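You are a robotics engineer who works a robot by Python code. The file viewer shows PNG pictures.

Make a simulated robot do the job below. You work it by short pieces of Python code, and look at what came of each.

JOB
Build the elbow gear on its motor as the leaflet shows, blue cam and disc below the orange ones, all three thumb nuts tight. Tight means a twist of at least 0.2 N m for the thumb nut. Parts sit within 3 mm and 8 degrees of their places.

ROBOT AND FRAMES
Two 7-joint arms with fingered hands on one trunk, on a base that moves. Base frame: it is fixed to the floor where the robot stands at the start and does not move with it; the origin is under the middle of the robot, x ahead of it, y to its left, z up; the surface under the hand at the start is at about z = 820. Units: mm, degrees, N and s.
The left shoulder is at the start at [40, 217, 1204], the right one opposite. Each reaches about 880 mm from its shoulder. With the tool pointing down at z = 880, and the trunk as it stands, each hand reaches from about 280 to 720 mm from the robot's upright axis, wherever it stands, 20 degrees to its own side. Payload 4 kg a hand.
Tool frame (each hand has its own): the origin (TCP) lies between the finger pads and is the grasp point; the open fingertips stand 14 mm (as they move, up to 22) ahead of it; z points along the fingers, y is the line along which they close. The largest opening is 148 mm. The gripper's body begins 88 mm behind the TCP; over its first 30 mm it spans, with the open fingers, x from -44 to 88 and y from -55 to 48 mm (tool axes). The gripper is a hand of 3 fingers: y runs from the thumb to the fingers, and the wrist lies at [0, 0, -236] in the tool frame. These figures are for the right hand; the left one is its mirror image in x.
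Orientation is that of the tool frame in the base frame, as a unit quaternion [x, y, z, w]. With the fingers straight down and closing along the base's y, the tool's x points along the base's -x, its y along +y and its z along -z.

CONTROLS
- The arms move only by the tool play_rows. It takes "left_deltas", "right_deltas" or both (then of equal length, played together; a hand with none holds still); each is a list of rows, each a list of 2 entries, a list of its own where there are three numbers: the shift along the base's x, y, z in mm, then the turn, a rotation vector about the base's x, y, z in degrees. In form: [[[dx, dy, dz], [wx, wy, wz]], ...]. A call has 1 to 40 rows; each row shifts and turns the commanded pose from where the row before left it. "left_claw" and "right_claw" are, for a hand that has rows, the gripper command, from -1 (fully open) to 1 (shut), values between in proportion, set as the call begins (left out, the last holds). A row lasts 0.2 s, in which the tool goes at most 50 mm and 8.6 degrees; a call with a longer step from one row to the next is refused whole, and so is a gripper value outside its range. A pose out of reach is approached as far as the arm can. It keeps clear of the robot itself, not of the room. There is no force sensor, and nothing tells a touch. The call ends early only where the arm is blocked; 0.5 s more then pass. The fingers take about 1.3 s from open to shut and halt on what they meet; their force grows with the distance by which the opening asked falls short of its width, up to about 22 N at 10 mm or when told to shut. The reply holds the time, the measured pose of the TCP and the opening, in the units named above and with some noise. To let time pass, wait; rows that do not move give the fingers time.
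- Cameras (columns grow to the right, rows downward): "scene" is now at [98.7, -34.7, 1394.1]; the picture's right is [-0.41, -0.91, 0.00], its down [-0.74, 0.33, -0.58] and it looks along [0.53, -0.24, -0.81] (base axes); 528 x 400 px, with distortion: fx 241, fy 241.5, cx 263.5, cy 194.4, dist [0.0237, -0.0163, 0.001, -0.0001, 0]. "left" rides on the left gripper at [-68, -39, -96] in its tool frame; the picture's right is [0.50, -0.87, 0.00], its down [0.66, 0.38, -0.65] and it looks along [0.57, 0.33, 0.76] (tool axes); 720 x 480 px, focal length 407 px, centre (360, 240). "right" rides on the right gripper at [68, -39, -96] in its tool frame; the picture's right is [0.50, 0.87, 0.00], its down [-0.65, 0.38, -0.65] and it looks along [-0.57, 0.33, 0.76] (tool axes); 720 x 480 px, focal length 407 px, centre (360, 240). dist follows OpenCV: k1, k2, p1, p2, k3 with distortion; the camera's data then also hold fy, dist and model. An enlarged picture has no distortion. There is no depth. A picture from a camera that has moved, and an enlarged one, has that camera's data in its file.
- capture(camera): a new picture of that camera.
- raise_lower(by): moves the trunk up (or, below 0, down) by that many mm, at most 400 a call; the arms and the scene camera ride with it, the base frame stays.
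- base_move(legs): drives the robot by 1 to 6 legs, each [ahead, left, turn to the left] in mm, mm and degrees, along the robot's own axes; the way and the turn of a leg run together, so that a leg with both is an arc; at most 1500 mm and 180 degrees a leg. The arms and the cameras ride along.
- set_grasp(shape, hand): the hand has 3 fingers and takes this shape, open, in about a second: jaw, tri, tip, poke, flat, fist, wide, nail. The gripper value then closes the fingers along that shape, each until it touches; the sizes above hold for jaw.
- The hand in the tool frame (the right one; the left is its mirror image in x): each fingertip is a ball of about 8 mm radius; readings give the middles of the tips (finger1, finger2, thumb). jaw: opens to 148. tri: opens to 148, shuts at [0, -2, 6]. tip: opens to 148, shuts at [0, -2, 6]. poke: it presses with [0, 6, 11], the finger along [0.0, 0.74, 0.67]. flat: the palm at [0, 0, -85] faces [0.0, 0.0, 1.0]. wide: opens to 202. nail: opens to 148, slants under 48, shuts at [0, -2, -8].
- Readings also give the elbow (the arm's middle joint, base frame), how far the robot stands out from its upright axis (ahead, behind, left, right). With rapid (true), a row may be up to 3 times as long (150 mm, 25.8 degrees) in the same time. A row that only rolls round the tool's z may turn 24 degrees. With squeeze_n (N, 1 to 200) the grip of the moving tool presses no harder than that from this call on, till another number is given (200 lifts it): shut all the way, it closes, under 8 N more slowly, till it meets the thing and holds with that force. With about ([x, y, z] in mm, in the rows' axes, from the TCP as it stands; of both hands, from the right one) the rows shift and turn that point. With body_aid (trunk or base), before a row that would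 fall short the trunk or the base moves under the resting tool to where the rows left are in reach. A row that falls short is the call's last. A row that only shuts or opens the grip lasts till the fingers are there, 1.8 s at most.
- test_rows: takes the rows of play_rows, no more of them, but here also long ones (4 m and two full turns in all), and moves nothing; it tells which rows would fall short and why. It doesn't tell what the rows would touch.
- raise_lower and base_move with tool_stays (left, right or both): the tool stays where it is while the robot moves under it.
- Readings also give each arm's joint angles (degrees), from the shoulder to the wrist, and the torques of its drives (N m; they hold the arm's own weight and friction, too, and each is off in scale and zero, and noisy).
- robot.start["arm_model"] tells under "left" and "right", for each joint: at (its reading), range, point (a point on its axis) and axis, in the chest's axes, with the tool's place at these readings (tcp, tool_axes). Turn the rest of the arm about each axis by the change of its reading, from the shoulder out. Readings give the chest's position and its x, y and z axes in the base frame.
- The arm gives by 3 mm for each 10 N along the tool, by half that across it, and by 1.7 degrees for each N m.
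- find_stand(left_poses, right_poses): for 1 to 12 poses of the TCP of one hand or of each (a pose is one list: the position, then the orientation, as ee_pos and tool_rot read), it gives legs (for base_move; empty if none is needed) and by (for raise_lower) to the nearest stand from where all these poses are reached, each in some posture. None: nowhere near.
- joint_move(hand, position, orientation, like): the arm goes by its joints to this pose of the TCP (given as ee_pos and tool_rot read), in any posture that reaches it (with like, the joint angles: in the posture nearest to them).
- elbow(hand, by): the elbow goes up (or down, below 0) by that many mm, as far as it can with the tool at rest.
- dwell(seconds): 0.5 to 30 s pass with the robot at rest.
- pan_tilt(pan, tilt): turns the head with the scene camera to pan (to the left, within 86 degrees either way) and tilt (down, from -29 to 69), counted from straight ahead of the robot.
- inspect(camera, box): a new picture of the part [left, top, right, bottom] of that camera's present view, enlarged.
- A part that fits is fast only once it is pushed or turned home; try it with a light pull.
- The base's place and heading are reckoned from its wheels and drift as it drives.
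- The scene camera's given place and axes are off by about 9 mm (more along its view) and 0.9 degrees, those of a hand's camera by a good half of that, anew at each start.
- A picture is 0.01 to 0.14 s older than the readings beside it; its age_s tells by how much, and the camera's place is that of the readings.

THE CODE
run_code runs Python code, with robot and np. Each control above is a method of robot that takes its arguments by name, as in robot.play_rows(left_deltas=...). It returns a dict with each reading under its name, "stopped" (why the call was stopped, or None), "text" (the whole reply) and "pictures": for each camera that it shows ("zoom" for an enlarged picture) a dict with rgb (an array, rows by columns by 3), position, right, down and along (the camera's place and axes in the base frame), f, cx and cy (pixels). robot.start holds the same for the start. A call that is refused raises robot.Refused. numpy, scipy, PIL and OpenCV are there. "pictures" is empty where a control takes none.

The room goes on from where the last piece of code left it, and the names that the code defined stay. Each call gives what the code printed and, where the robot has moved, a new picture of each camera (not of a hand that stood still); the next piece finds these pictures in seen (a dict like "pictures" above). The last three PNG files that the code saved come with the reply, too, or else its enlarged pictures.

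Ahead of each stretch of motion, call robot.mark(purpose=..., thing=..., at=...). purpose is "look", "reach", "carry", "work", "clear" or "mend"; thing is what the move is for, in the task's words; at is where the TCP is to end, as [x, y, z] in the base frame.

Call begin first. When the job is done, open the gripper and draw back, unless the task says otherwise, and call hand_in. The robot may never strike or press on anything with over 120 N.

Request:
begin()

```text
The code runs in /workdir/runs/start0.
clock: 0.0
left_ee_pos: [515.7, 63.7, 1145.1]
left_tool_rot: [0.0, 1.0, 0.0, -0.001]
left_opening: 148.0
left_shape: jaw
left_fingertips: [[-71.0, 40.5, 5.9], [70.9, 41.0, 5.6], [-0.3, -82.4, 5.9]]
left_joint angles: [114.5, 18.0, -96.2, 82.5, -106.0, 116.0, -64.5]
left_joint torques: [19.08, 0.15, 6.7, -1.54, 0.0, -0.14, -0.03]
left_elbow: [366.4, 300.7, 1348.6]
right_ee_pos: [366.5, -371.8, 1187.9]
right_tool_rot: [0.001, 1.0, 0.001, 0.0]
right_opening: 148.1
right_shape: jaw
right_fingertips: [[70.8, 41.2, 6.1], [-71.1, 40.5, 5.5], [0.7, -82.3, 6.3]]
right_joint angles: [-6.8, 136.0, 13.1, 111.1, -73.2, 92.1, 86.9]
right_joint torques: [9.73, 13.05, 3.13, -2.86, 0.02, 0.0, 0.01]
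right_elbow: [100.6, -465.5, 1467.1]
trunk travel left (down, up): [-375.0, 131.0]
robot x, y, heading: [1.4, -2.3, -0.1]
stands out: [611.0, 276.0, 368.0, 546.0]
chest position: [4.5, -1.2, 1204.3]
chest axes: [[1.0, 0.0, -0.0039], [0.0, 1.0, 0.0012], [0.0039, -0.0012, 1.0]]
head pan, tilt: [-24.3, 54.2]
at 0 s; pictures: scene, right, left
```

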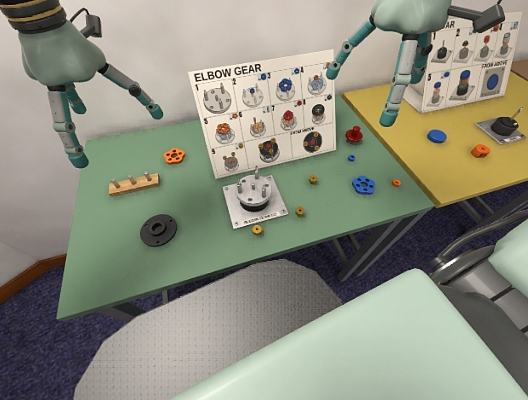

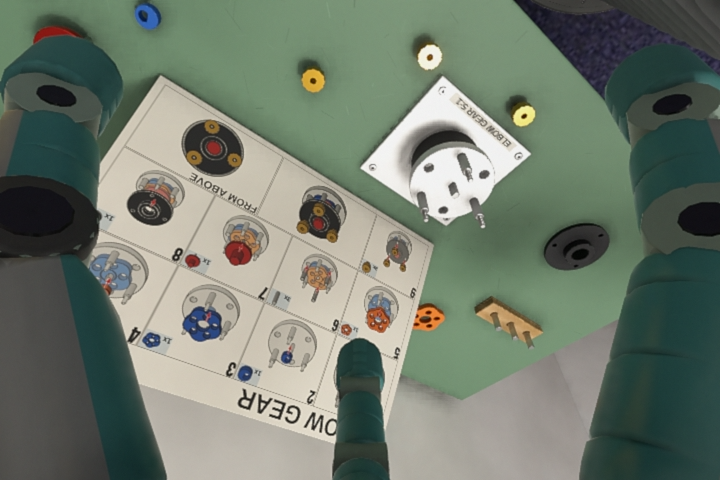

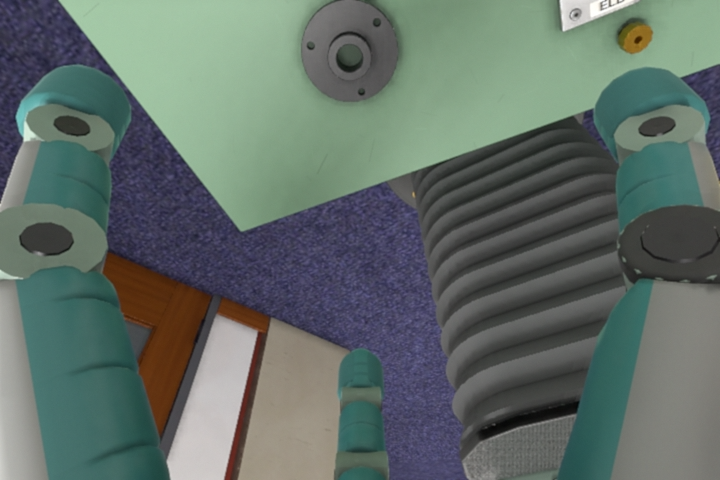

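```python
from PIL import Image
import cv2
print(robot.start.keys())
for k,v in robot.start['pictures'].items():
    print(k,{a:(b if a!='rgb' else b.shape) for a,b in v.items()})
print(robot.start['arm_model'])
def save(p,name):
    Image.fromarray(np.asarray(p['rgb']).astype(np.uint8)).save(name)
r=robot.inspect(camera='scene',box=[185,45,345,185])
z=r['pictures']['zoom']; print({a:(b if a!='rgb' else b.shape) for a,b in z.items()})
save(z,'a.png')
r=robot.inspect(camera='right',box=[80,70,440,430])
z=r['pictures']['zoom']; print({a:(b if a!='rgb' else b.shape) for a,b in z.items()})
Image.fromarray(z['rgb']).rotate(180+25).save('b.png')
```

```text
dict_keys(['stopped', 'text', 'clock', 'left_ee_pos', 'left_tool_rot', 'left_opening', 'left_shape', 'left_fingertips', 'left_joint angles', 'left_joint torques', 'left_elbow', 'right_ee_pos', 'right_tool_rot', 'right_opening', 'right_shape', 'right_fingertips', 'right_joint angles', 'right_joint torques', 'right_elbow', 'trunk travel left (down, up)', 'robot x, y, heading', 'stands out', 'chest position', 'chest axes', 'head pan, tilt', 'pictures', 'arm_model'])
scene {'position': array([  98.7,  -34.7, 1394.1]), 'right': array([-4.109e-01, -9.117e-01,  5.000e-04]), 'down': array([-0.7418,  0.334 , -0.5815]), 'along': array([ 0.53  , -0.2393, -0.8136]), 'f': 241.0, 'cx': 263.5, 'cy': 194.4, 'fy': 241.5, 'dist': array([ 0.0237, -0.0163,  0.001 , -0.0001,  0.    ]), 'model': 'radial', 'age_s': 0.036, 'rgb': (400, 528, 3)}
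right {'position': array([ 297.2, -412.4, 1283.5]), 'right': array([-0.5012,  0.8653,  0.0022]), 'down': array([0.655 , 0.3778, 0.6543]), 'along': array([ 0.5654,  0.3294, -0.7562]), 'f': 407.3, 'cx': 360.0, 'cy': 240.0, 'age_s': 0.033, 'rgb': (480, 720, 3)}
left {'position': array([ 584.7,   25.3, 1240.9]), 'right': array([-0.4999, -0.8661, -0.0013]), 'down': array([-0.6552,  0.3772,  0.6545]), 'along': array([-0.5664,  0.3281, -0.756 ]), 'f': 407.3, 'cx': 360.0, 'cy': 240.0, 'age_s': 0.015, 'rgb': (480, 720, 3)}
{'left': {'at': [114.47, 18.03, -96.23, 82.53, -105.96, 115.96, -64.49], 'range': [[-66.0, 170.0], [-23.0, 147.0], [-147.0, 147.0], [2.0, 144.0], [-164.0, 164.0], [-164.0, 164.0], [-172.0, 172.0]], 'point': [[35.3, 147.9, 0.8], [35.3, 218.0, 0.7], [129.9, 252.0, 44.2], [360.6, 302.9, 146.6], [423.7, 236.1, 165.6], [505.7, 66.6, 181.2], [506.1, 66.5, 126.2]], 'axis': [[0.0, -1.0, 0.0012], [-0.4177, 0.0011, 0.9086], [-0.8639, -0.31, -0.3969], [0.3848, 0.102, -0.9174], [-0.4344, 0.8969, -0.0825], [0.3692, 0.7825, 0.5014], [-0.0067, 0.0016, 1.0]], 'slides': [False, False, False, False, False, False, False], 'tcp': [507.3, 66.2, -54.5], 'tool_axes': [[-1.0, -0.0006, -0.0067], [-0.0006, 1.0, -0.0016], [0.0067, -0.0016, -1.0]]}, 'right': {'at': [-6.84, 136.02, 13.1, 111.12, -73.2, 92.11, 86.92], 'range': [[-66.0, 170.0], [-23.0, 147.0], [-147.0, 147.0], [2.0, 144.0], [-164.0, 164.0], [-164.0, 164.0], [-172.0, 172.0]], 'point': [[35.3, -144.9, 1.1], [35.3, -215.1, 1.2], [44.4, -291.1, 79.6], [95.2, -463.5, 263.9], [187.3, -445.4, 265.2], [355.3, -369.5, 224.2], [355.7, -369.5, 169.2]], 'axis': [[0.0, -1.0, 0.0012], [-0.9933, 0.0001, 0.1152], [0.0829, -0.6936, 0.7156], [-0.1472, 0.7017, 0.6971], [0.8896, 0.402, -0.2168], [0.0497, 0.8643, -0.5005], [0.0069, -0.0008, -1.0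]], 'slides': [False, False, False, False, False, False, False], 'tcp': [356.9, -369.7, -11.4], 'tool_axes': [[-1.0, -0.0004, -0.0069], [-0.0004, 1.0, -0.0008], [0.0069, -0.0008, -1.0]]}}
{'position': array([  98.7,  -34.7, 1394.1]), 'right': array([-4.109e-01, -9.117e-01,  5.000e-04]), 'down': array([-0.7418,  0.334 , -0.5815]), 'along': array([ 0.53  , -0.2393, -0.8136]), 'f': 692.4, 'cx': 259.6, 'cy': 426.2, 'age_s': 0.036, 'rgb': (399, 528, 3)}
{'position': array([ 297.2, -412.4, 1283.5]), 'right': array([-0.5012,  0.8653,  0.0022]), 'down': array([0.655 , 0.3778, 0.6543]), 'along': array([ 0.5654,  0.3294, -0.7562]), 'f': 543.0, 'cx': 480.0, 'cy': 226.7, 'age_s': 0.033, 'rgb': (480, 720, 3)}
at 0 s; pictures: a.png, b.png
```

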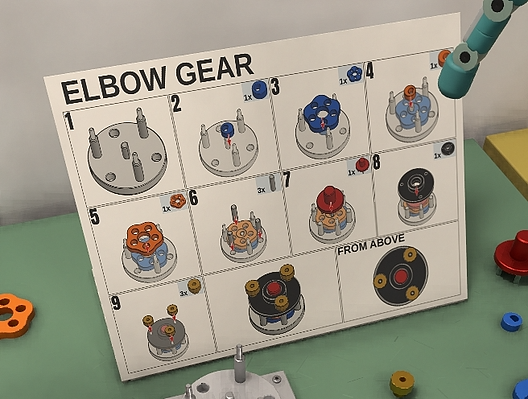

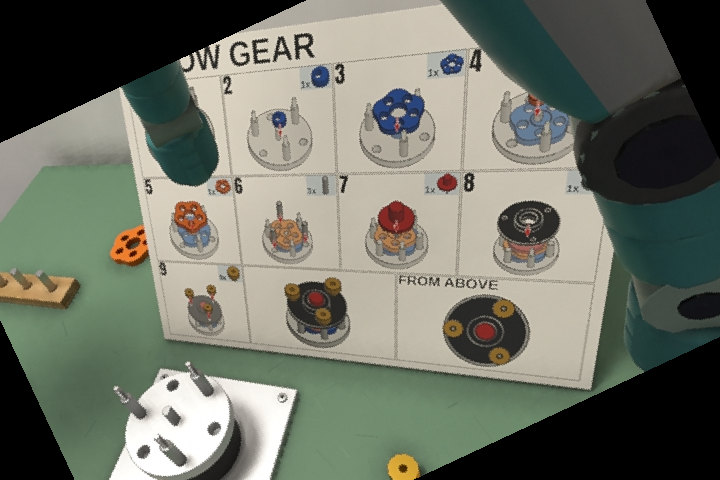

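```python
def zoom(cam,box):
    return robot.inspect(camera=cam,box=box)['pictures']['zoom']
def up(a,s=2): 
    return cv2.resize(np.asarray(a),None,fx=s,fy=s,interpolation=cv2.INTER_CUBIC)
zs=[zoom('scene',b) for b in ([195,72,275,132],[260,60,340,120],[205,105,285,165],[260,98,340,158])]
m=np.vstack([np.hstack([zs[0]['rgb'],zs[1]['rgb']]),np.hstack([zs[2]['rgb'],zs[3]['rgb']])])
Image.fromarray(up(m,1.5)).save('a.png')
zs=[zoom('right',b) for b in ([230,300,350,380],[150,272,270,352],[70,230,190,310],[330,270,450,350])]
m=np.vstack([np.hstack([zs[0]['rgb'][::-1,::-1],zs[1]['rgb'][::-1,::-1]]),np.hstack([zs[2]['rgb'][::-1,::-1],zs[3]['rgb'][::-1,::-1]])])
Image.fromarray(m).save('b.png')
zs=[zoom('right',b) for b in ([260,240,380,320],[170,200,290,280],[90,160,210,240],[260,175,380,255])]
m=np.vstack([np.hstack([zs[0]['rgb'][::-1,::-1],zs[1]['rgb'][::-1,::-1]]),np.hstack([zs[2]['rgb'][::-1,::-1],zs[3]['rgb'][::-1,::-1]])])
Image.fromarray(m).save('c.png')
```

```text
at 0 s; pictures: a.png, b.png, c.png
```

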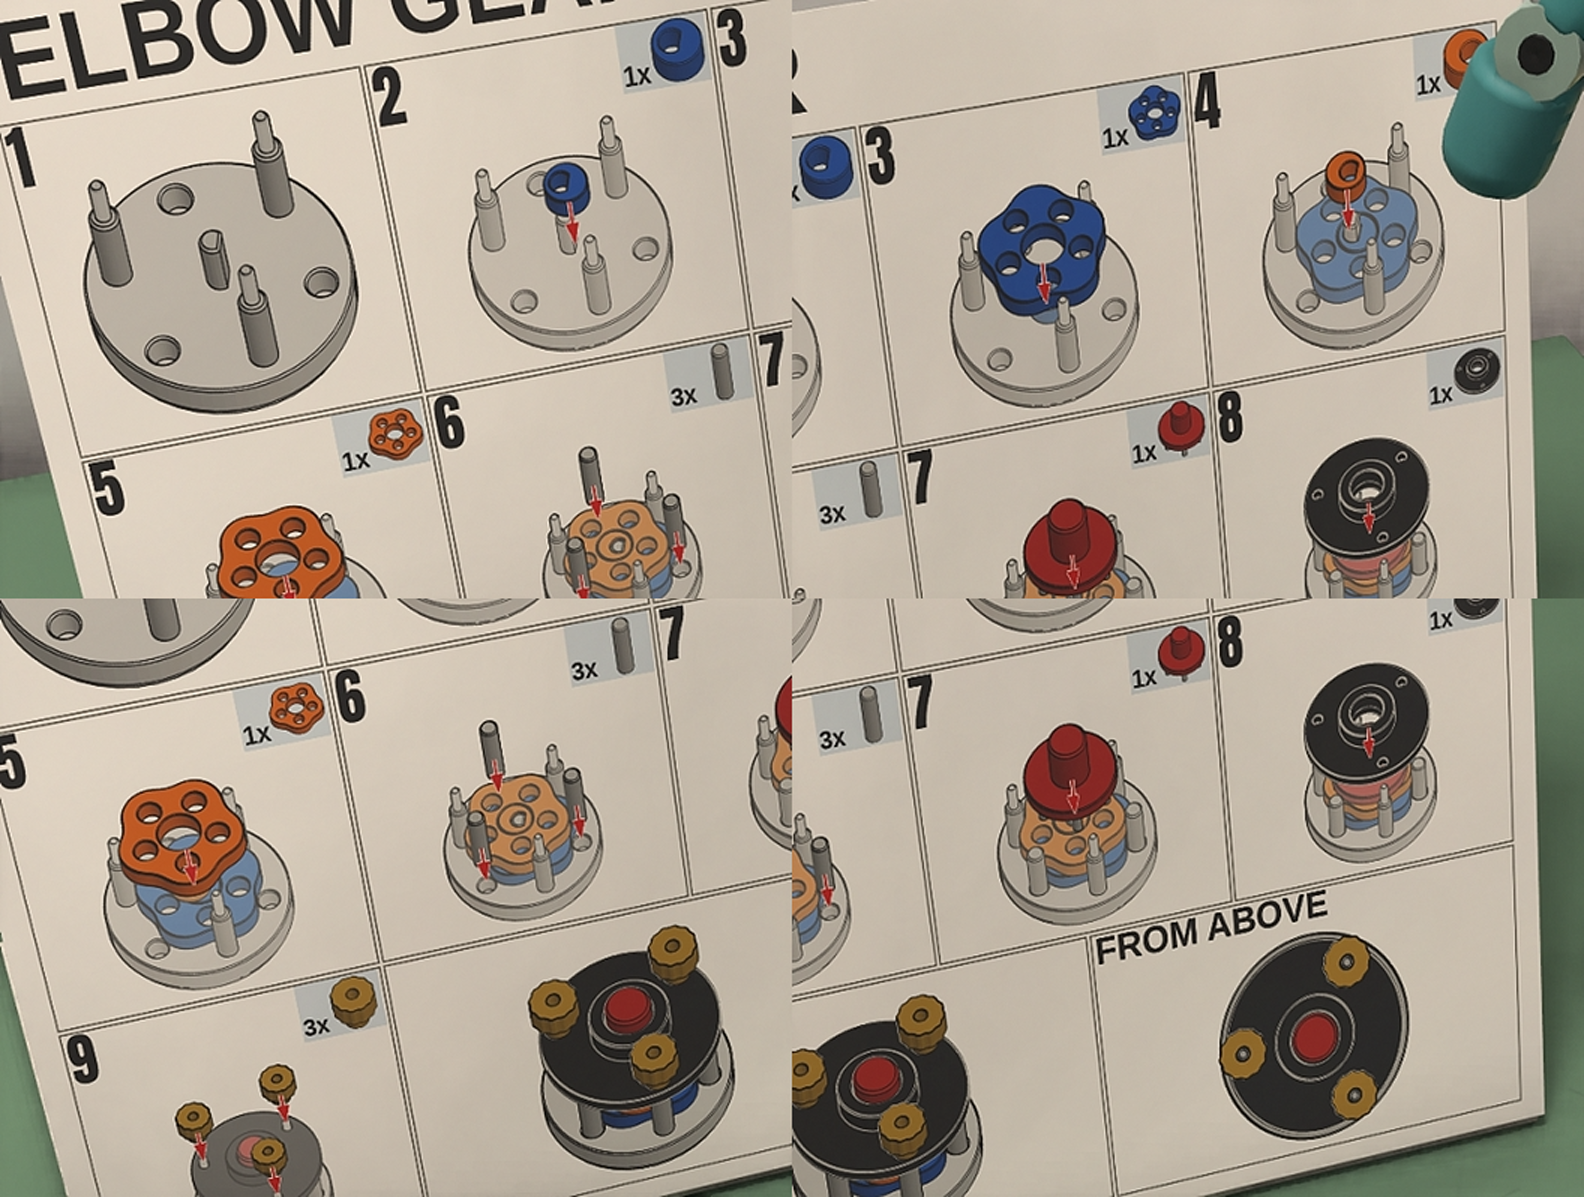

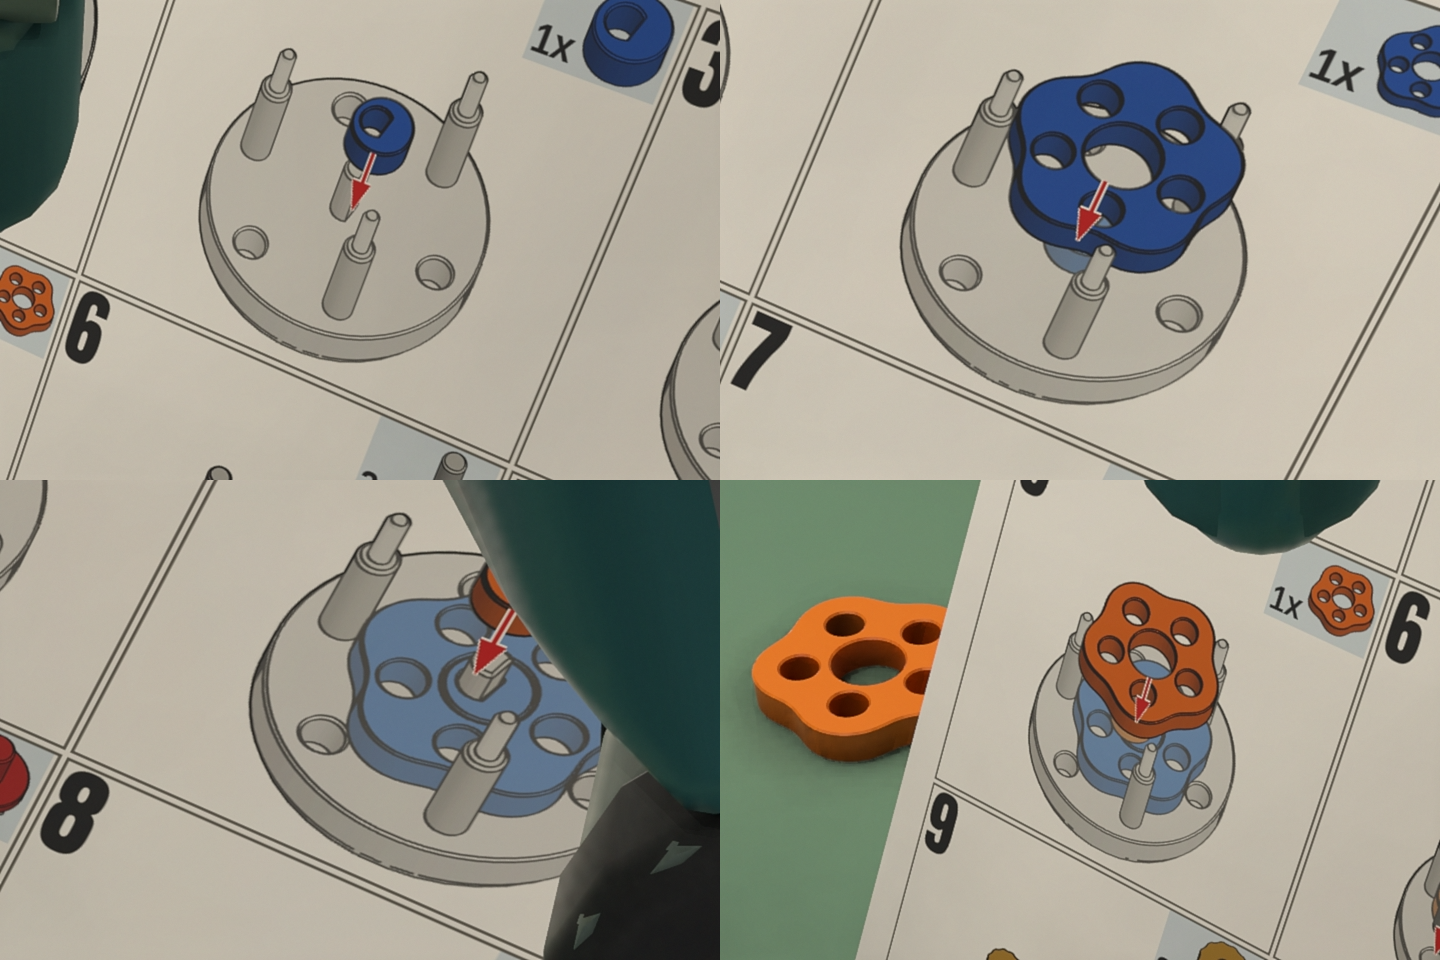

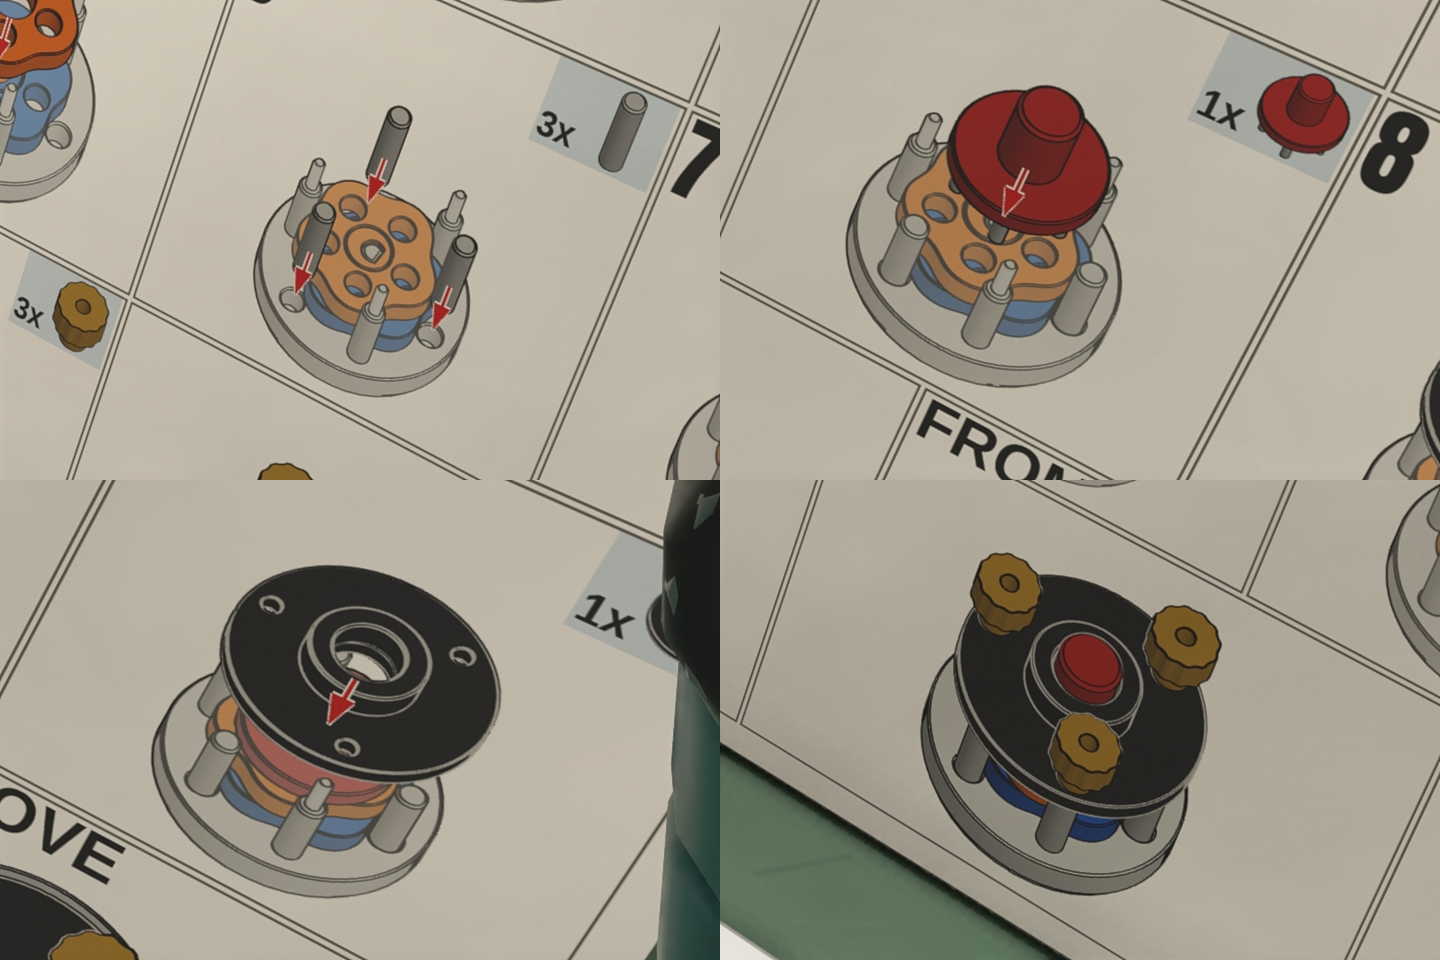

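```python
def grid(zs,n=2,s=1):
    ims=[z['rgb'] if isinstance(z,dict) else z for z in zs]
    h=max(i.shape[0] for i in ims); w=max(i.shape[1] for i in ims)
    ims=[np.pad(i,((0,h-i.shape[0]),(0,w-i.shape[1]),(0,0))) for i in ims]
    while len(ims)%n: ims.append(np.zeros_like(ims[0]))
    m=np.vstack([np.hstack(ims[i:i+n]) for i in range(0,len(ims),n)])
    return up(m,s) if s!=1 else m
Z0={}
Z0['s_motor']=zoom('scene',[212,165,300,231])
Z0['s_left']=zoom('scene',[100,138,188,204])
Z0['s_right']=zoom('scene',[325,125,413,191])
Z0['s_cover']=zoom('scene',[115,198,203,264])
Image.fromarray(grid([Z0[k] for k in ['s_motor','s_left','s_right','s_cover']],2,1.5)).save('a.png')
Z0['r_motor']=zoom('right',[385,135,535,235])
Z0['r_pins']=zoom('right',[450,280,570,360])
Z0['r_cam']=zoom('right',[60,0,180,80])
Z0['r_nut']=zoom('right',[400,30,550,130])
Image.fromarray(grid([Z0[k] for k in ['r_motor','r_pins','r_cam','r_nut']],2)).save('b.png')
Z0['l_cover']=zoom('left',[270,0,435,110])
Z0['l_nut']=zoom('left',[550,0,670,80])
Z0['r_cover']=zoom('right',[520,205,640,285])
Image.fromarray(grid([Z0[k] for k in ['l_cover','l_nut','r_cover']],2)).save('c.png')
```

```text
at 0 s; pictures: a.png, b.png, c.png
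```

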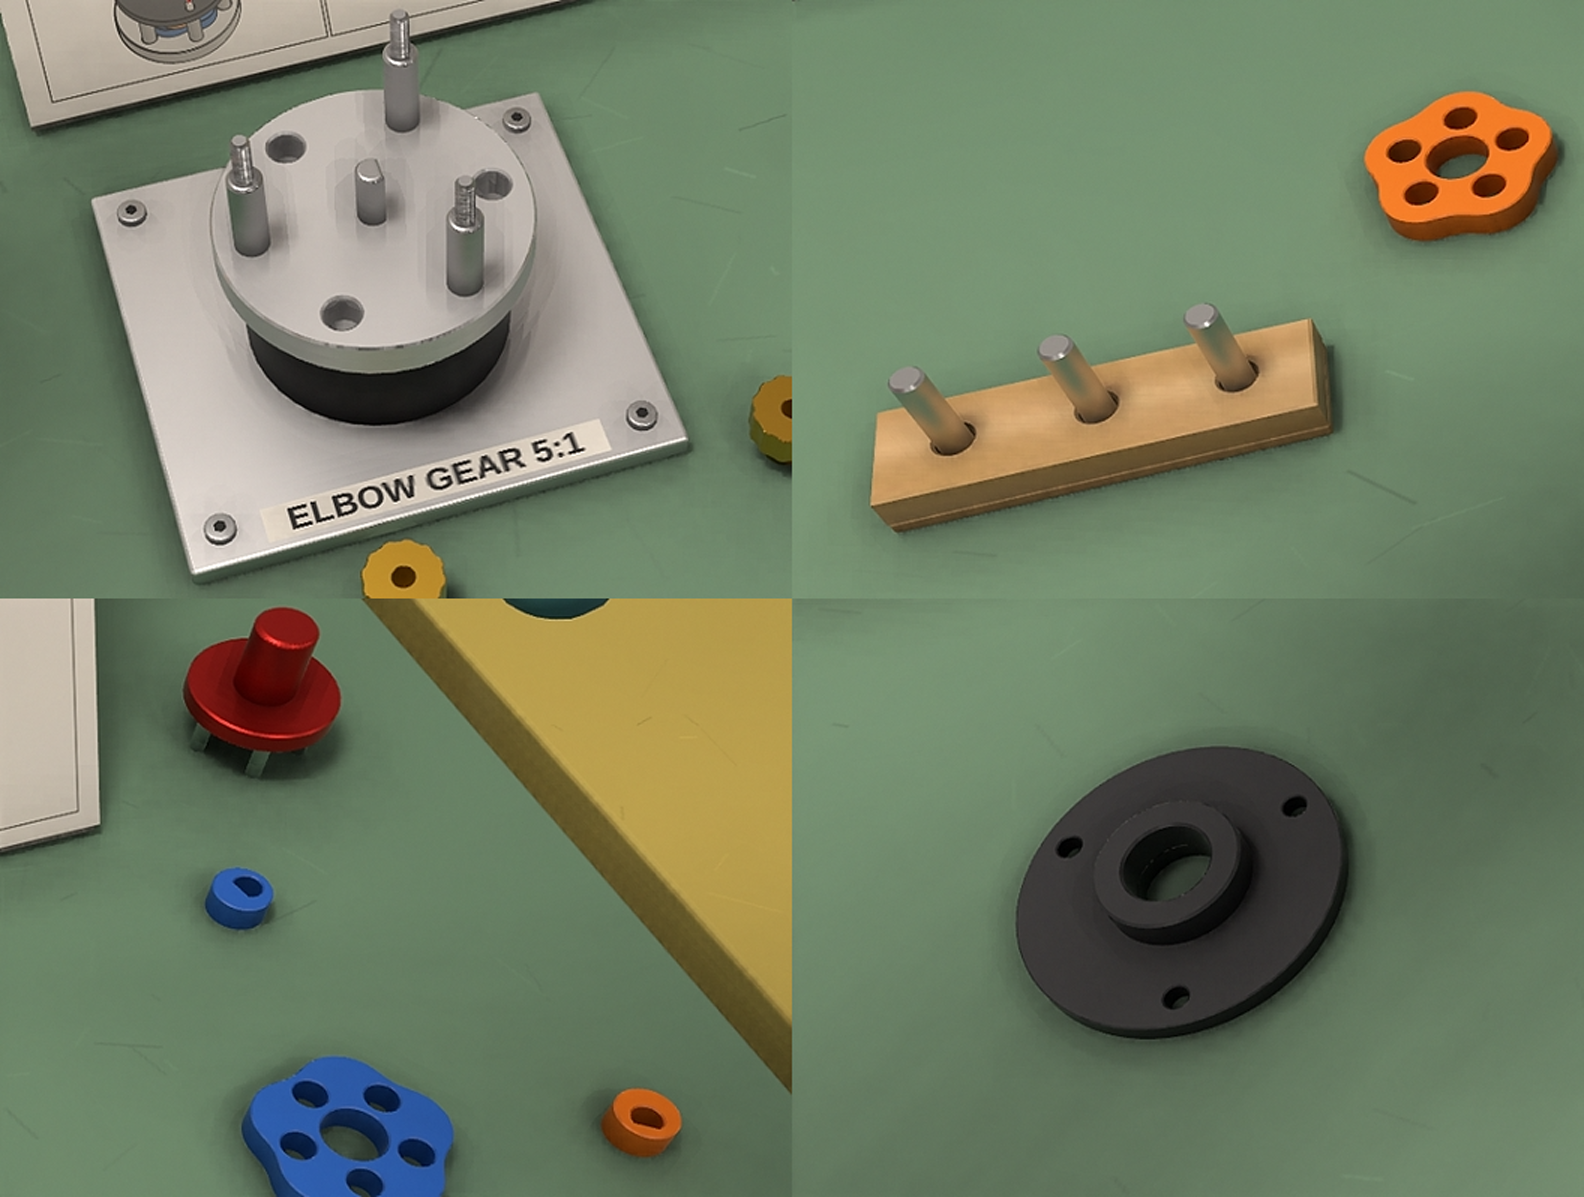

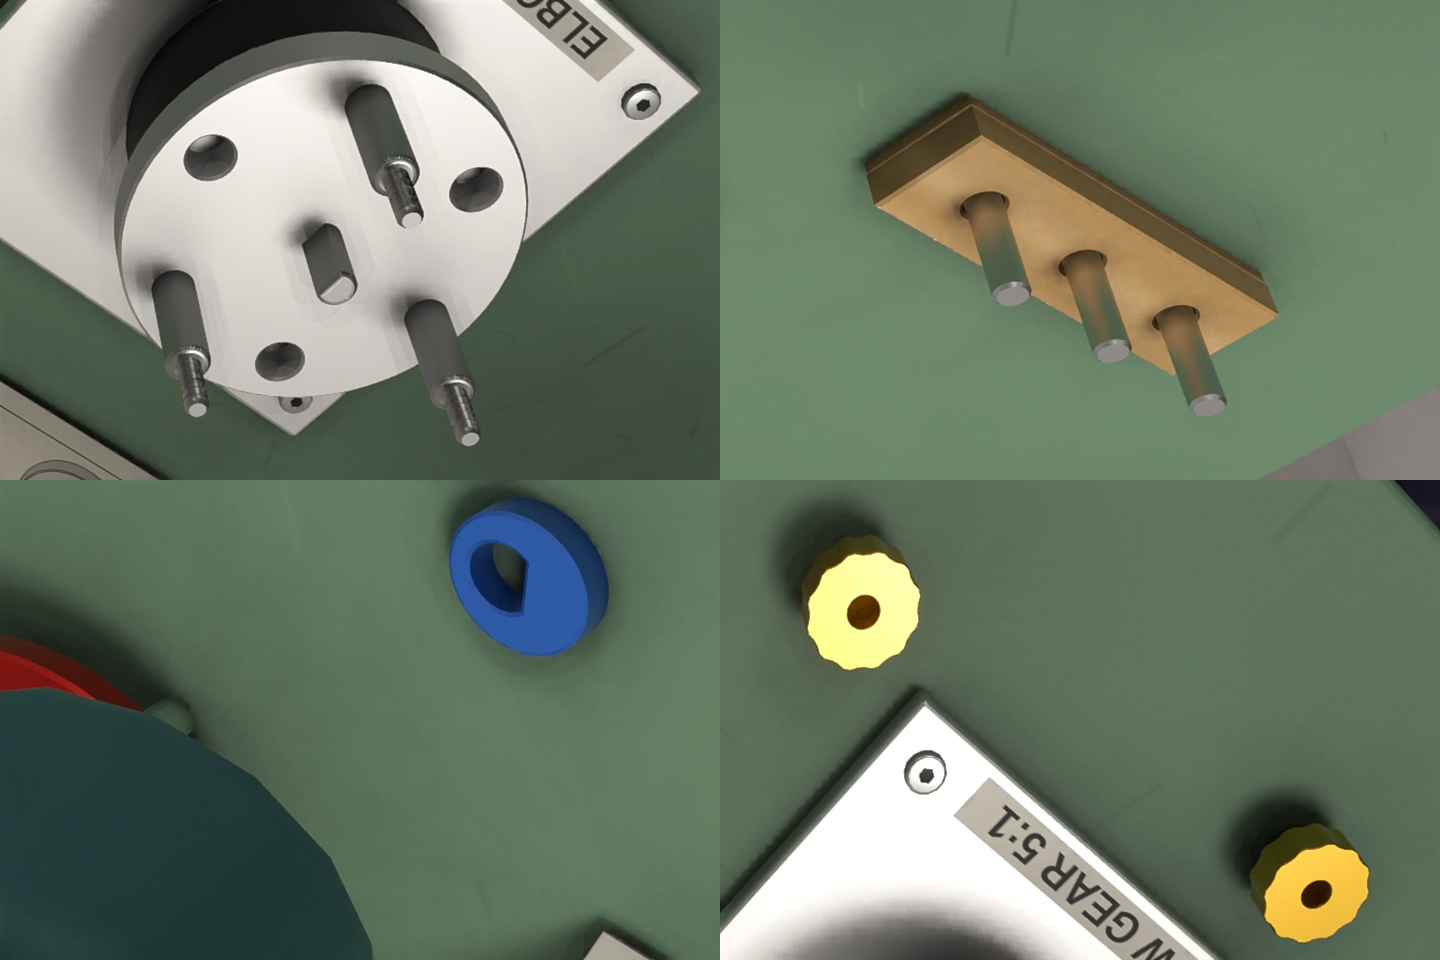

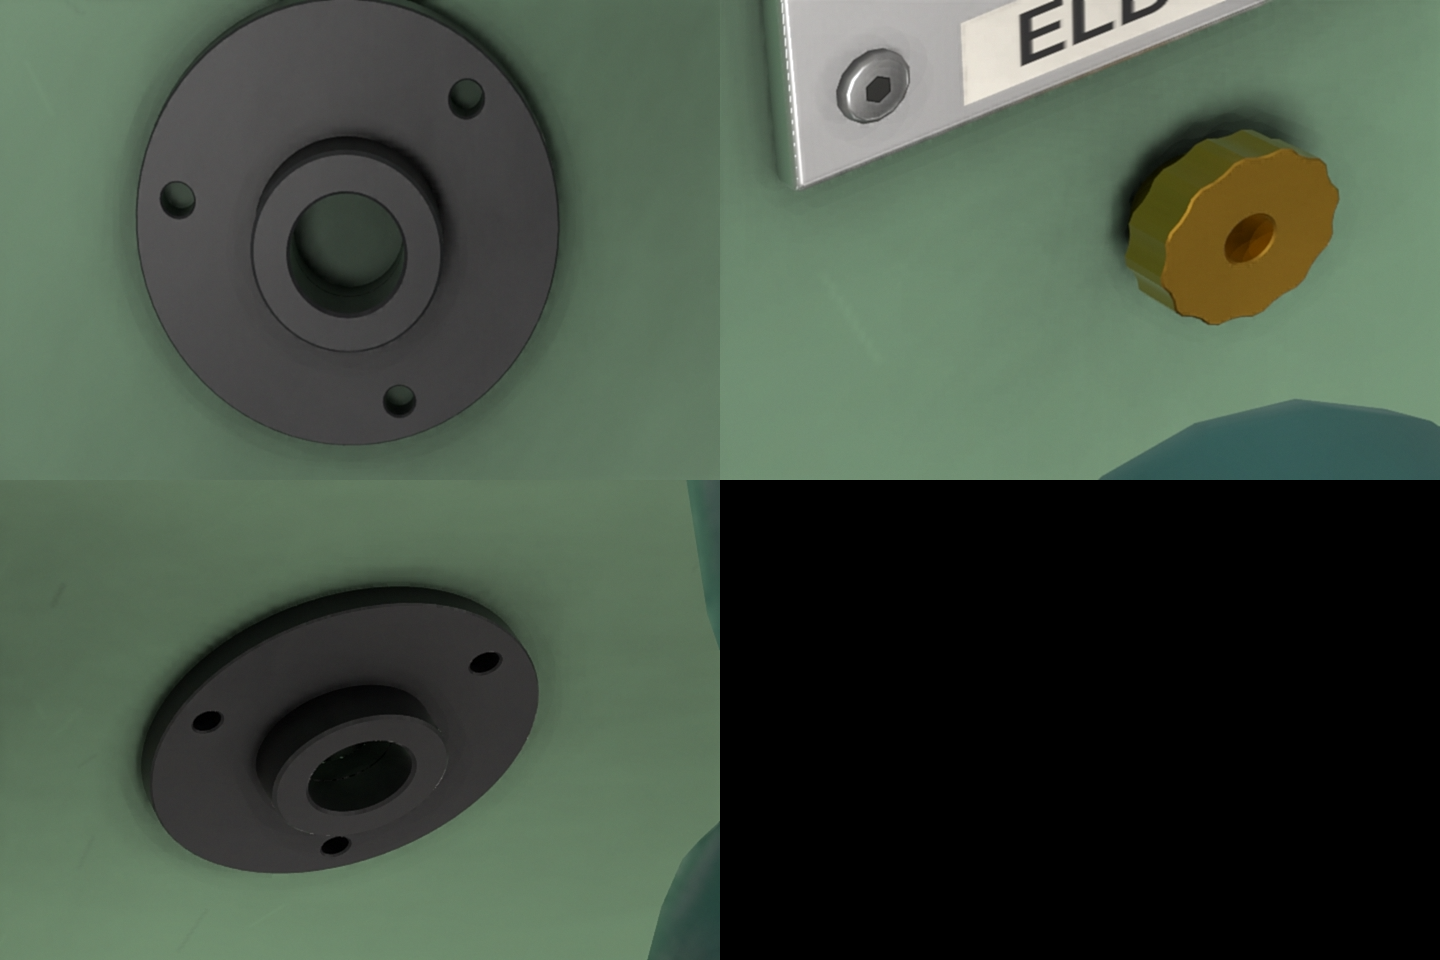

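```python
import time
from scipy.spatial.transform import Rotation as Rot
from scipy.optimize import least_squares
np.set_printoptions(precision=2,suppress=True,linewidth=160)
def ray(p,u,v):
    x=(u-p['cx'])/p['f']; y=(v-p['cy'])/p.get('fy',p['f'])
    if 'dist' in p and p['dist'] is not None:
        K=np.eye(3); q=cv2.undistortPoints(np.array([[[x,y]]],float),K,np.array(p['dist']))[0,0]; x,y=q
    d=np.array(p['along'])+x*np.array(p['right'])+y*np.array(p['down'])
    return np.array(p['position'],float),d/np.linalg.norm(d)
def onz(p,u,v,z):
    o,d=ray(p,u,v); return o+d*(z-o[2])/d[2]
def tri(*rs):
    A=np.zeros((3,3));b=np.zeros(3)
    for o,d in rs:
        M=np.eye(3)-np.outer(d,d);A+=M;b+=M@o
    X=np.linalg.solve(A,b)
    return X,[round(float(np.linalg.norm(np.cross(X-o,d))),2) for o,d in rs]
s=Z0['s_motor'];r_=Z0['r_motor']
for n,a,b in [('A',(240,141),(469,439)),('B',(400,15),(197,409)),('C',(465,181),(412,219)),('shaft',(370,165),(337,287)),('h1',(493,184),(210,157)),('h2',(342,313),(476,189)),('h3',(286,148),(279,361)),('s1',(219,526),(643,104)),('s2',(131,211),(296,401))]:
    print(n,*tri(ray(s,a[0]/1.5,a[1]/1.5),ray(r_,*b)))
for n,a,b,c in [('c1',(1069,847),(177,200),(335,845)),('c2',(1294,805),(466,98),(207,721)),('c3',(1176,997),(399,400),(485,662))]:
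    print(n,*tri(ray(Z0['s_cover'],a[0]/1.5-528,a[1]/1.5-399),ray(Z0['l_cover'],*b),ray(Z0['r_cover'],c[0],c[1]-480)))
S=robot.start['pictures']['scene']
for n,uv,z in [('bcam',(351,157),828),('ocam',(396,182),828),('bdisc',(363,184),828),('odisc',(174,156),828),('red',(354,134),845),('nut1',(257,229),835),('nut2',(299,211),835),('nut3',(313,179),835),('rack',(133,181),835),('leafL',(215,178),820),('leafR',(336,150),820),('tab1',(57,318),820),('tab2',(433,206),820),('tab3',(86,140),820)]:
    print(n,onz(S,*uv,z))
R0=robot.start['pictures']['right']
print(tri(ray(S,188,64),ray(R0,385,455)))
for k in Z0: print(k,Z0[k]['rgb'].shape,Z0[k]['f'],Z0[k]['cx'],Z0[k]['cy'])
print(robot.inspect(camera='scene',box=[0,0,88,66])['text'])
```

```text
A [ 483.13 -136.74  910.43] [2.33, 2.33]
B [ 510.41 -198.48  908.14] [2.1, 2.1]
C [ 442.19 -189.56  910.33] [1.24, 1.24]
shaft [ 478.72 -175.26  881.9 ] [0.53, 0.53]
h1 [ 473.97 -213.74  858.3 ] [0.96, 0.96]
h2 [ 446.88 -151.61  860.65] [1.12, 1.12]
h3 [ 515.13 -160.13  858.01] [1.76, 1.76]
s1 [422.11 -98.62 809.8 ] [0.71, 0.71]
s2 [ 552.3  -114.4   804.82] [1.72, 1.72]
c1 [513.75 123.61 816.58] [2.46, 6.14, 8.17]
c2 [499.57  58.7  817.34] [2.81, 5.7, 7.71]
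c3 [450.49 102.84 818.58] [2.35, 5.74, 7.63]
bcam [ 486.7  -520.57  828.  ]
ocam [ 346.84 -580.25  828.  ]
bdisc [ 380.83 -486.26  828.  ]
odisc [726.22   0.76 828.  ]
red [ 559.8  -580.02  845.  ]
nut1 [ 369.82 -138.76  835.  ]
nut2 [ 372.92 -264.36  835.  ]
nut3 [ 453.69 -357.08  835.  ]
rack [665.52 132.04 835.  ]
leafL [590.31 -93.04 820.  ]
leafR [ 539.67 -501.21  820.  ]
tab1 [359.39 329.98 820.  ]
tab2 [ 240.86 -621.94  820.  ]
tab3 [935.42 260.86 820.  ]
(array([ 745.86, -117.53, 1080.61]), [5.8, 5.8])
s_motor (399, 528, 3) 1446.8 308.7 177.9
s_left (399, 528, 3) 1462.3 984.4 340.9
s_right (399, 528, 3) 1459.5 -371.6 419.2
s_cover (399, 528, 3) 1458.0 892.4 -20.1
r_motor (480, 720, 3) 1954.9 -120.0 504.0
r_pins (480, 720, 3) 2443.6 -540.0 -240.0
r_cam (480, 720, 3) 2443.6 1800.0 1440.0
r_nut (480, 720, 3) 1954.9 -192.0 1008.0
l_cover (480, 720, 3) 1777.2 392.7 1047.3
l_nut (480, 720, 3) 2443.6 -1140.0 1440.0
r_cover (480, 720, 3) 2443.6 -960.0 210.0
5.65 times; it has an f, cx and cy of its own
at 0 s; pictures: 027_zoom.png
```

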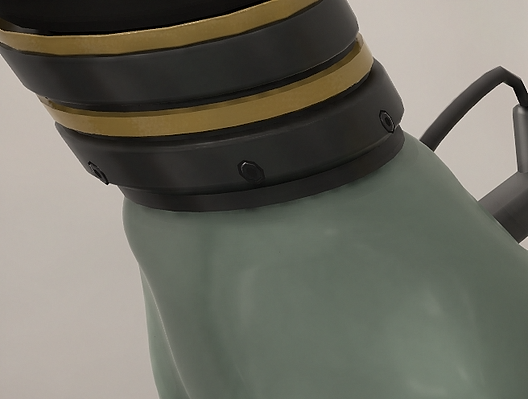

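```python
r=robot.capture(camera='right'); print(r.keys()); print(r['text'])
for i in range(5):
    r=robot.capture(camera='right'); p=r['pictures']['right']
    print(p['position'],np.round(p['along'],4)*1000,r.get('right_ee_pos'),r.get('right_tool_rot'))
def quat(yaw):
    return list((Rot.from_euler('z',yaw,degrees=True)*Rot.from_quat([0,1,0,0])).as_quat())
for n,h,P in [('bcam','right',[487,-520,830]),('ocam','right',[347,-580,830]),('red','right',[560,-580,860]),('motor','right',[478,-175,880]),('motor','left',[478,-175,880]),('odisc','left',[726,0,830]),('odisc','right',[726,0,830]),('rack','left',[665,132,860]),('cover','left',[490,95,830])]:
    for yaw in (0,):
        try:
            r=robot.find_stand(**{h+'_poses':[P+quat(yaw)]})
            print(n,h,yaw,r['text'])
        except Exception as e: print(n,e)
```

```text
dict_keys(['stopped', 'text', 'taken', 'pictures'])
taken
[ 297.2 -412.4 1283.5] [ 565.4  329.4 -756.2] None None
[ 297.2 -412.4 1283.5] [ 565.4  329.4 -756.2] None None
[ 297.2 -412.4 1283.5] [ 565.4  329.4 -756.2] None None
[ 297.2 -412.4 1283.5] [ 565.4  329.4 -756.2] None None
[ 297.2 -412.4 1283.5] [ 565.4  329.4 -756.2] None None
bcam right 0 legs: [[75.0, 0.0, 0.0]]
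by: 0.0
ocam right 0 legs: []
by: 0.0
red right 0 legs: [[75.0, -150.0, 0.0]]
by: 0.0
motor right 0 legs: []
by: 0.0
motor left 0 legs: [[75.0, -75.0, 0.0]]
by: 0.0
odisc left 0 legs: [[150.0, -75.0, 0.0], [0.0, 0.0, -15.0]]
by: -200.0
odisc right 0 legs: [[150.0, 75.0, 0.0], [0.0, 0.0, 15.0]]
by: -200.0
rack left 0 legs: [[75.0, 0.0, 0.0], [0.0, 0.0, -15.0]]
by: 0.0
cover left 0 legs: []
by: 0.0
at 0 s; pictures: scene
```

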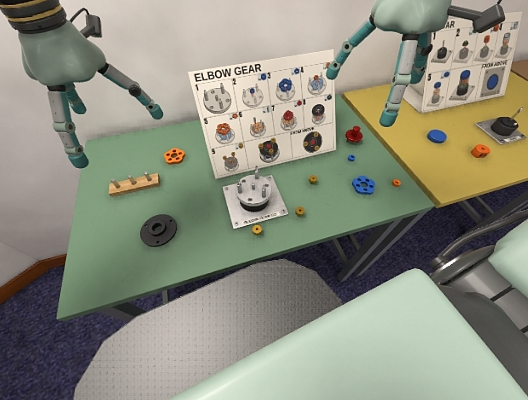

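```python
r=robot.test_rows(right_deltas=[[[100,-140,-300],[0,0,0]]]); print(r.keys(), r['text'])
L0=robot.start['pictures']['left']
for uv in [(413,172),(425,250),(440,330),(465,425),(580,118),(600,150),(618,200),(470,440),(465,470),(520,420),(575,402),(390,180),(242,231)]:
    o,d=ray(L0,*uv); print(uv,d*100,'az',np.degrees(np.arctan2(d[1],d[0])).round(1),[ (o+d*(z-o[2])/d[2])[:2] for z in (300,600,820,900,1000)])
for uv in [(265,262),(200,290),(130,325),(85,380),(320,280),(342,305)]:
    o,d=ray(S,*uv); print(uv,[ (o+d*(z-o[2])/d[2])[:2] for z in (820,900,1000,1100)])
zs=[zoom('left',[380,100,720,480]),zoom('right',[480,0,720,160]),zoom('scene',[40,230,400,400]),zoom('right',[300,380,450,480])]
Image.fromarray(grid(zs)).save('a.png')
```

```text
dict_keys(['stopped', 'text', 'every row is in reach', 'right fingertips at the last pose, as now bent (base frame)', 'pictures']) every row is in reach
right fingertips at the last pose, as now bent (base frame): [[394.0, -470.0, 883.0], [536.0, -470.0, 883.0], [465.0, -593.0, 883.0]]
(413, 172) [-51.08  14.91 -84.67] az 163.7 [array([ 17.12, 191.01]), array([198.09, 138.18]), array([330.8 ,  99.43]), array([379.06,  85.34]), array([439.38,  67.73])]
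(425, 250) [-65.38  19.66 -73.07] az 163.3 [array([-257.2 ,  278.46]), array([ 11.23, 197.74]), array([208.09, 138.55]), array([279.67, 117.02]), array([369.15,  90.12])]
(440, 330) [-77.62  23.14 -58.65] az 163.4 [array([-660.38,  396.55]), array([-263.4 ,  278.18]), array([ 27.73, 191.38]), array([133.59, 159.81]), array([265.92, 120.35])]
(465, 425) [-88.01  24.48 -40.69] az 164.5 [array([-1450.34,   591.31]), array([-801.48,  410.84]), array([-325.65,  278.5 ]), array([-152.62,  230.37]), array([ 63.67, 170.22])]
(580, 118) [-54.47 -21.5  -81.06] az -158.5 [array([ -47.5 , -224.26]), array([ 154.07, -144.69]), array([301.89, -86.34]), array([355.64, -65.12]), array([422.84, -38.59])]
(600, 150) [-60.62 -22.48 -76.29] az -159.7 [array([-162.88, -251.94]), array([  75.48, -163.54]), array([250.28, -98.72]), array([313.84, -75.15]), array([393.3 , -45.68])]
(618, 200) [-68.93 -21.68 -69.13] az -162.5 [array([-353.46, -269.85]), array([ -54.33, -175.74]), array([ 165.02, -106.73]), array([244.79, -81.63]), array([344.5 , -50.27])]
(470, 440) [-89.25  24.37 -37.94] az 164.7 [array([-1628.5 ,   629.71]), array([-922.84,  437.  ]), array([-405.35,  295.68]), array([-217.17,  244.29]), array([ 18.05, 180.05])]
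(465, 470) [-90.51  27.   -32.86] az 163.4 [array([-2006.95,   798.53]), array([-1180.62,   551.99]), array([-574.64,  371.2 ]), array([-354.29,  305.45]), array([-78.84, 223.27])]
(520, 420) [-90.58  13.3  -40.22] az 171.6 [array([-1534.31,   336.54]), array([-858.68,  237.3 ]), array([-363.21,  164.53]), array([-183.04,  138.07]), array([ 42.17, 104.99])]
(575, 402) [-91.01   1.75 -41.41] az 178.9 [array([-1483.15,    65.  ]), array([-823.83,   52.34]), array([-340.33,   43.06]), array([-164.51,   39.68]), array([55.26, 35.46])]
(390, 180) [-50.    20.6  -84.12] az 157.6 [array([ 25.46, 255.68]), array([203.77, 182.23]), array([334.53, 128.36]), array([382.08, 108.77]), array([441.52,  84.29])]
(242, 231) [-39.09  54.8  -73.95] az 125.5 [array([ 87.31, 722.57]), array([245.9 , 500.25]), array([362.2 , 337.22]), array([404.49, 277.93]), array([457.35, 203.82])]
(265, 262) [array([ 287.14, -123.95]), array([ 260.88, -111.51]), array([228.06, -95.97]), array([195.23, -80.42])]
(200, 290) [array([289.09,  37.47]), array([262.56,  27.42]), array([229.4 ,  14.85]), array([196.23,   2.27])]
(130, 325) [array([281.64, 189.66]), array([256.14, 158.39]), array([224.28, 119.31]), array([192.41,  80.23])]
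(85, 380) [array([220.7 , 278.21]), array([203.7 , 234.61]), array([182.45, 180.1 ]), array([161.2, 125.6])]
(320, 280) [array([ 195.88, -223.12]), array([ 182.34, -196.87]), array([ 165.41, -164.05]), array([ 148.49, -131.23])]
(342, 305) [array([ 130.54, -238.43]), array([ 126.1 , -210.04]), array([ 120.56, -174.55]), array([ 115.01, -139.07])]
at 0 s; pictures: scene, a.png
```

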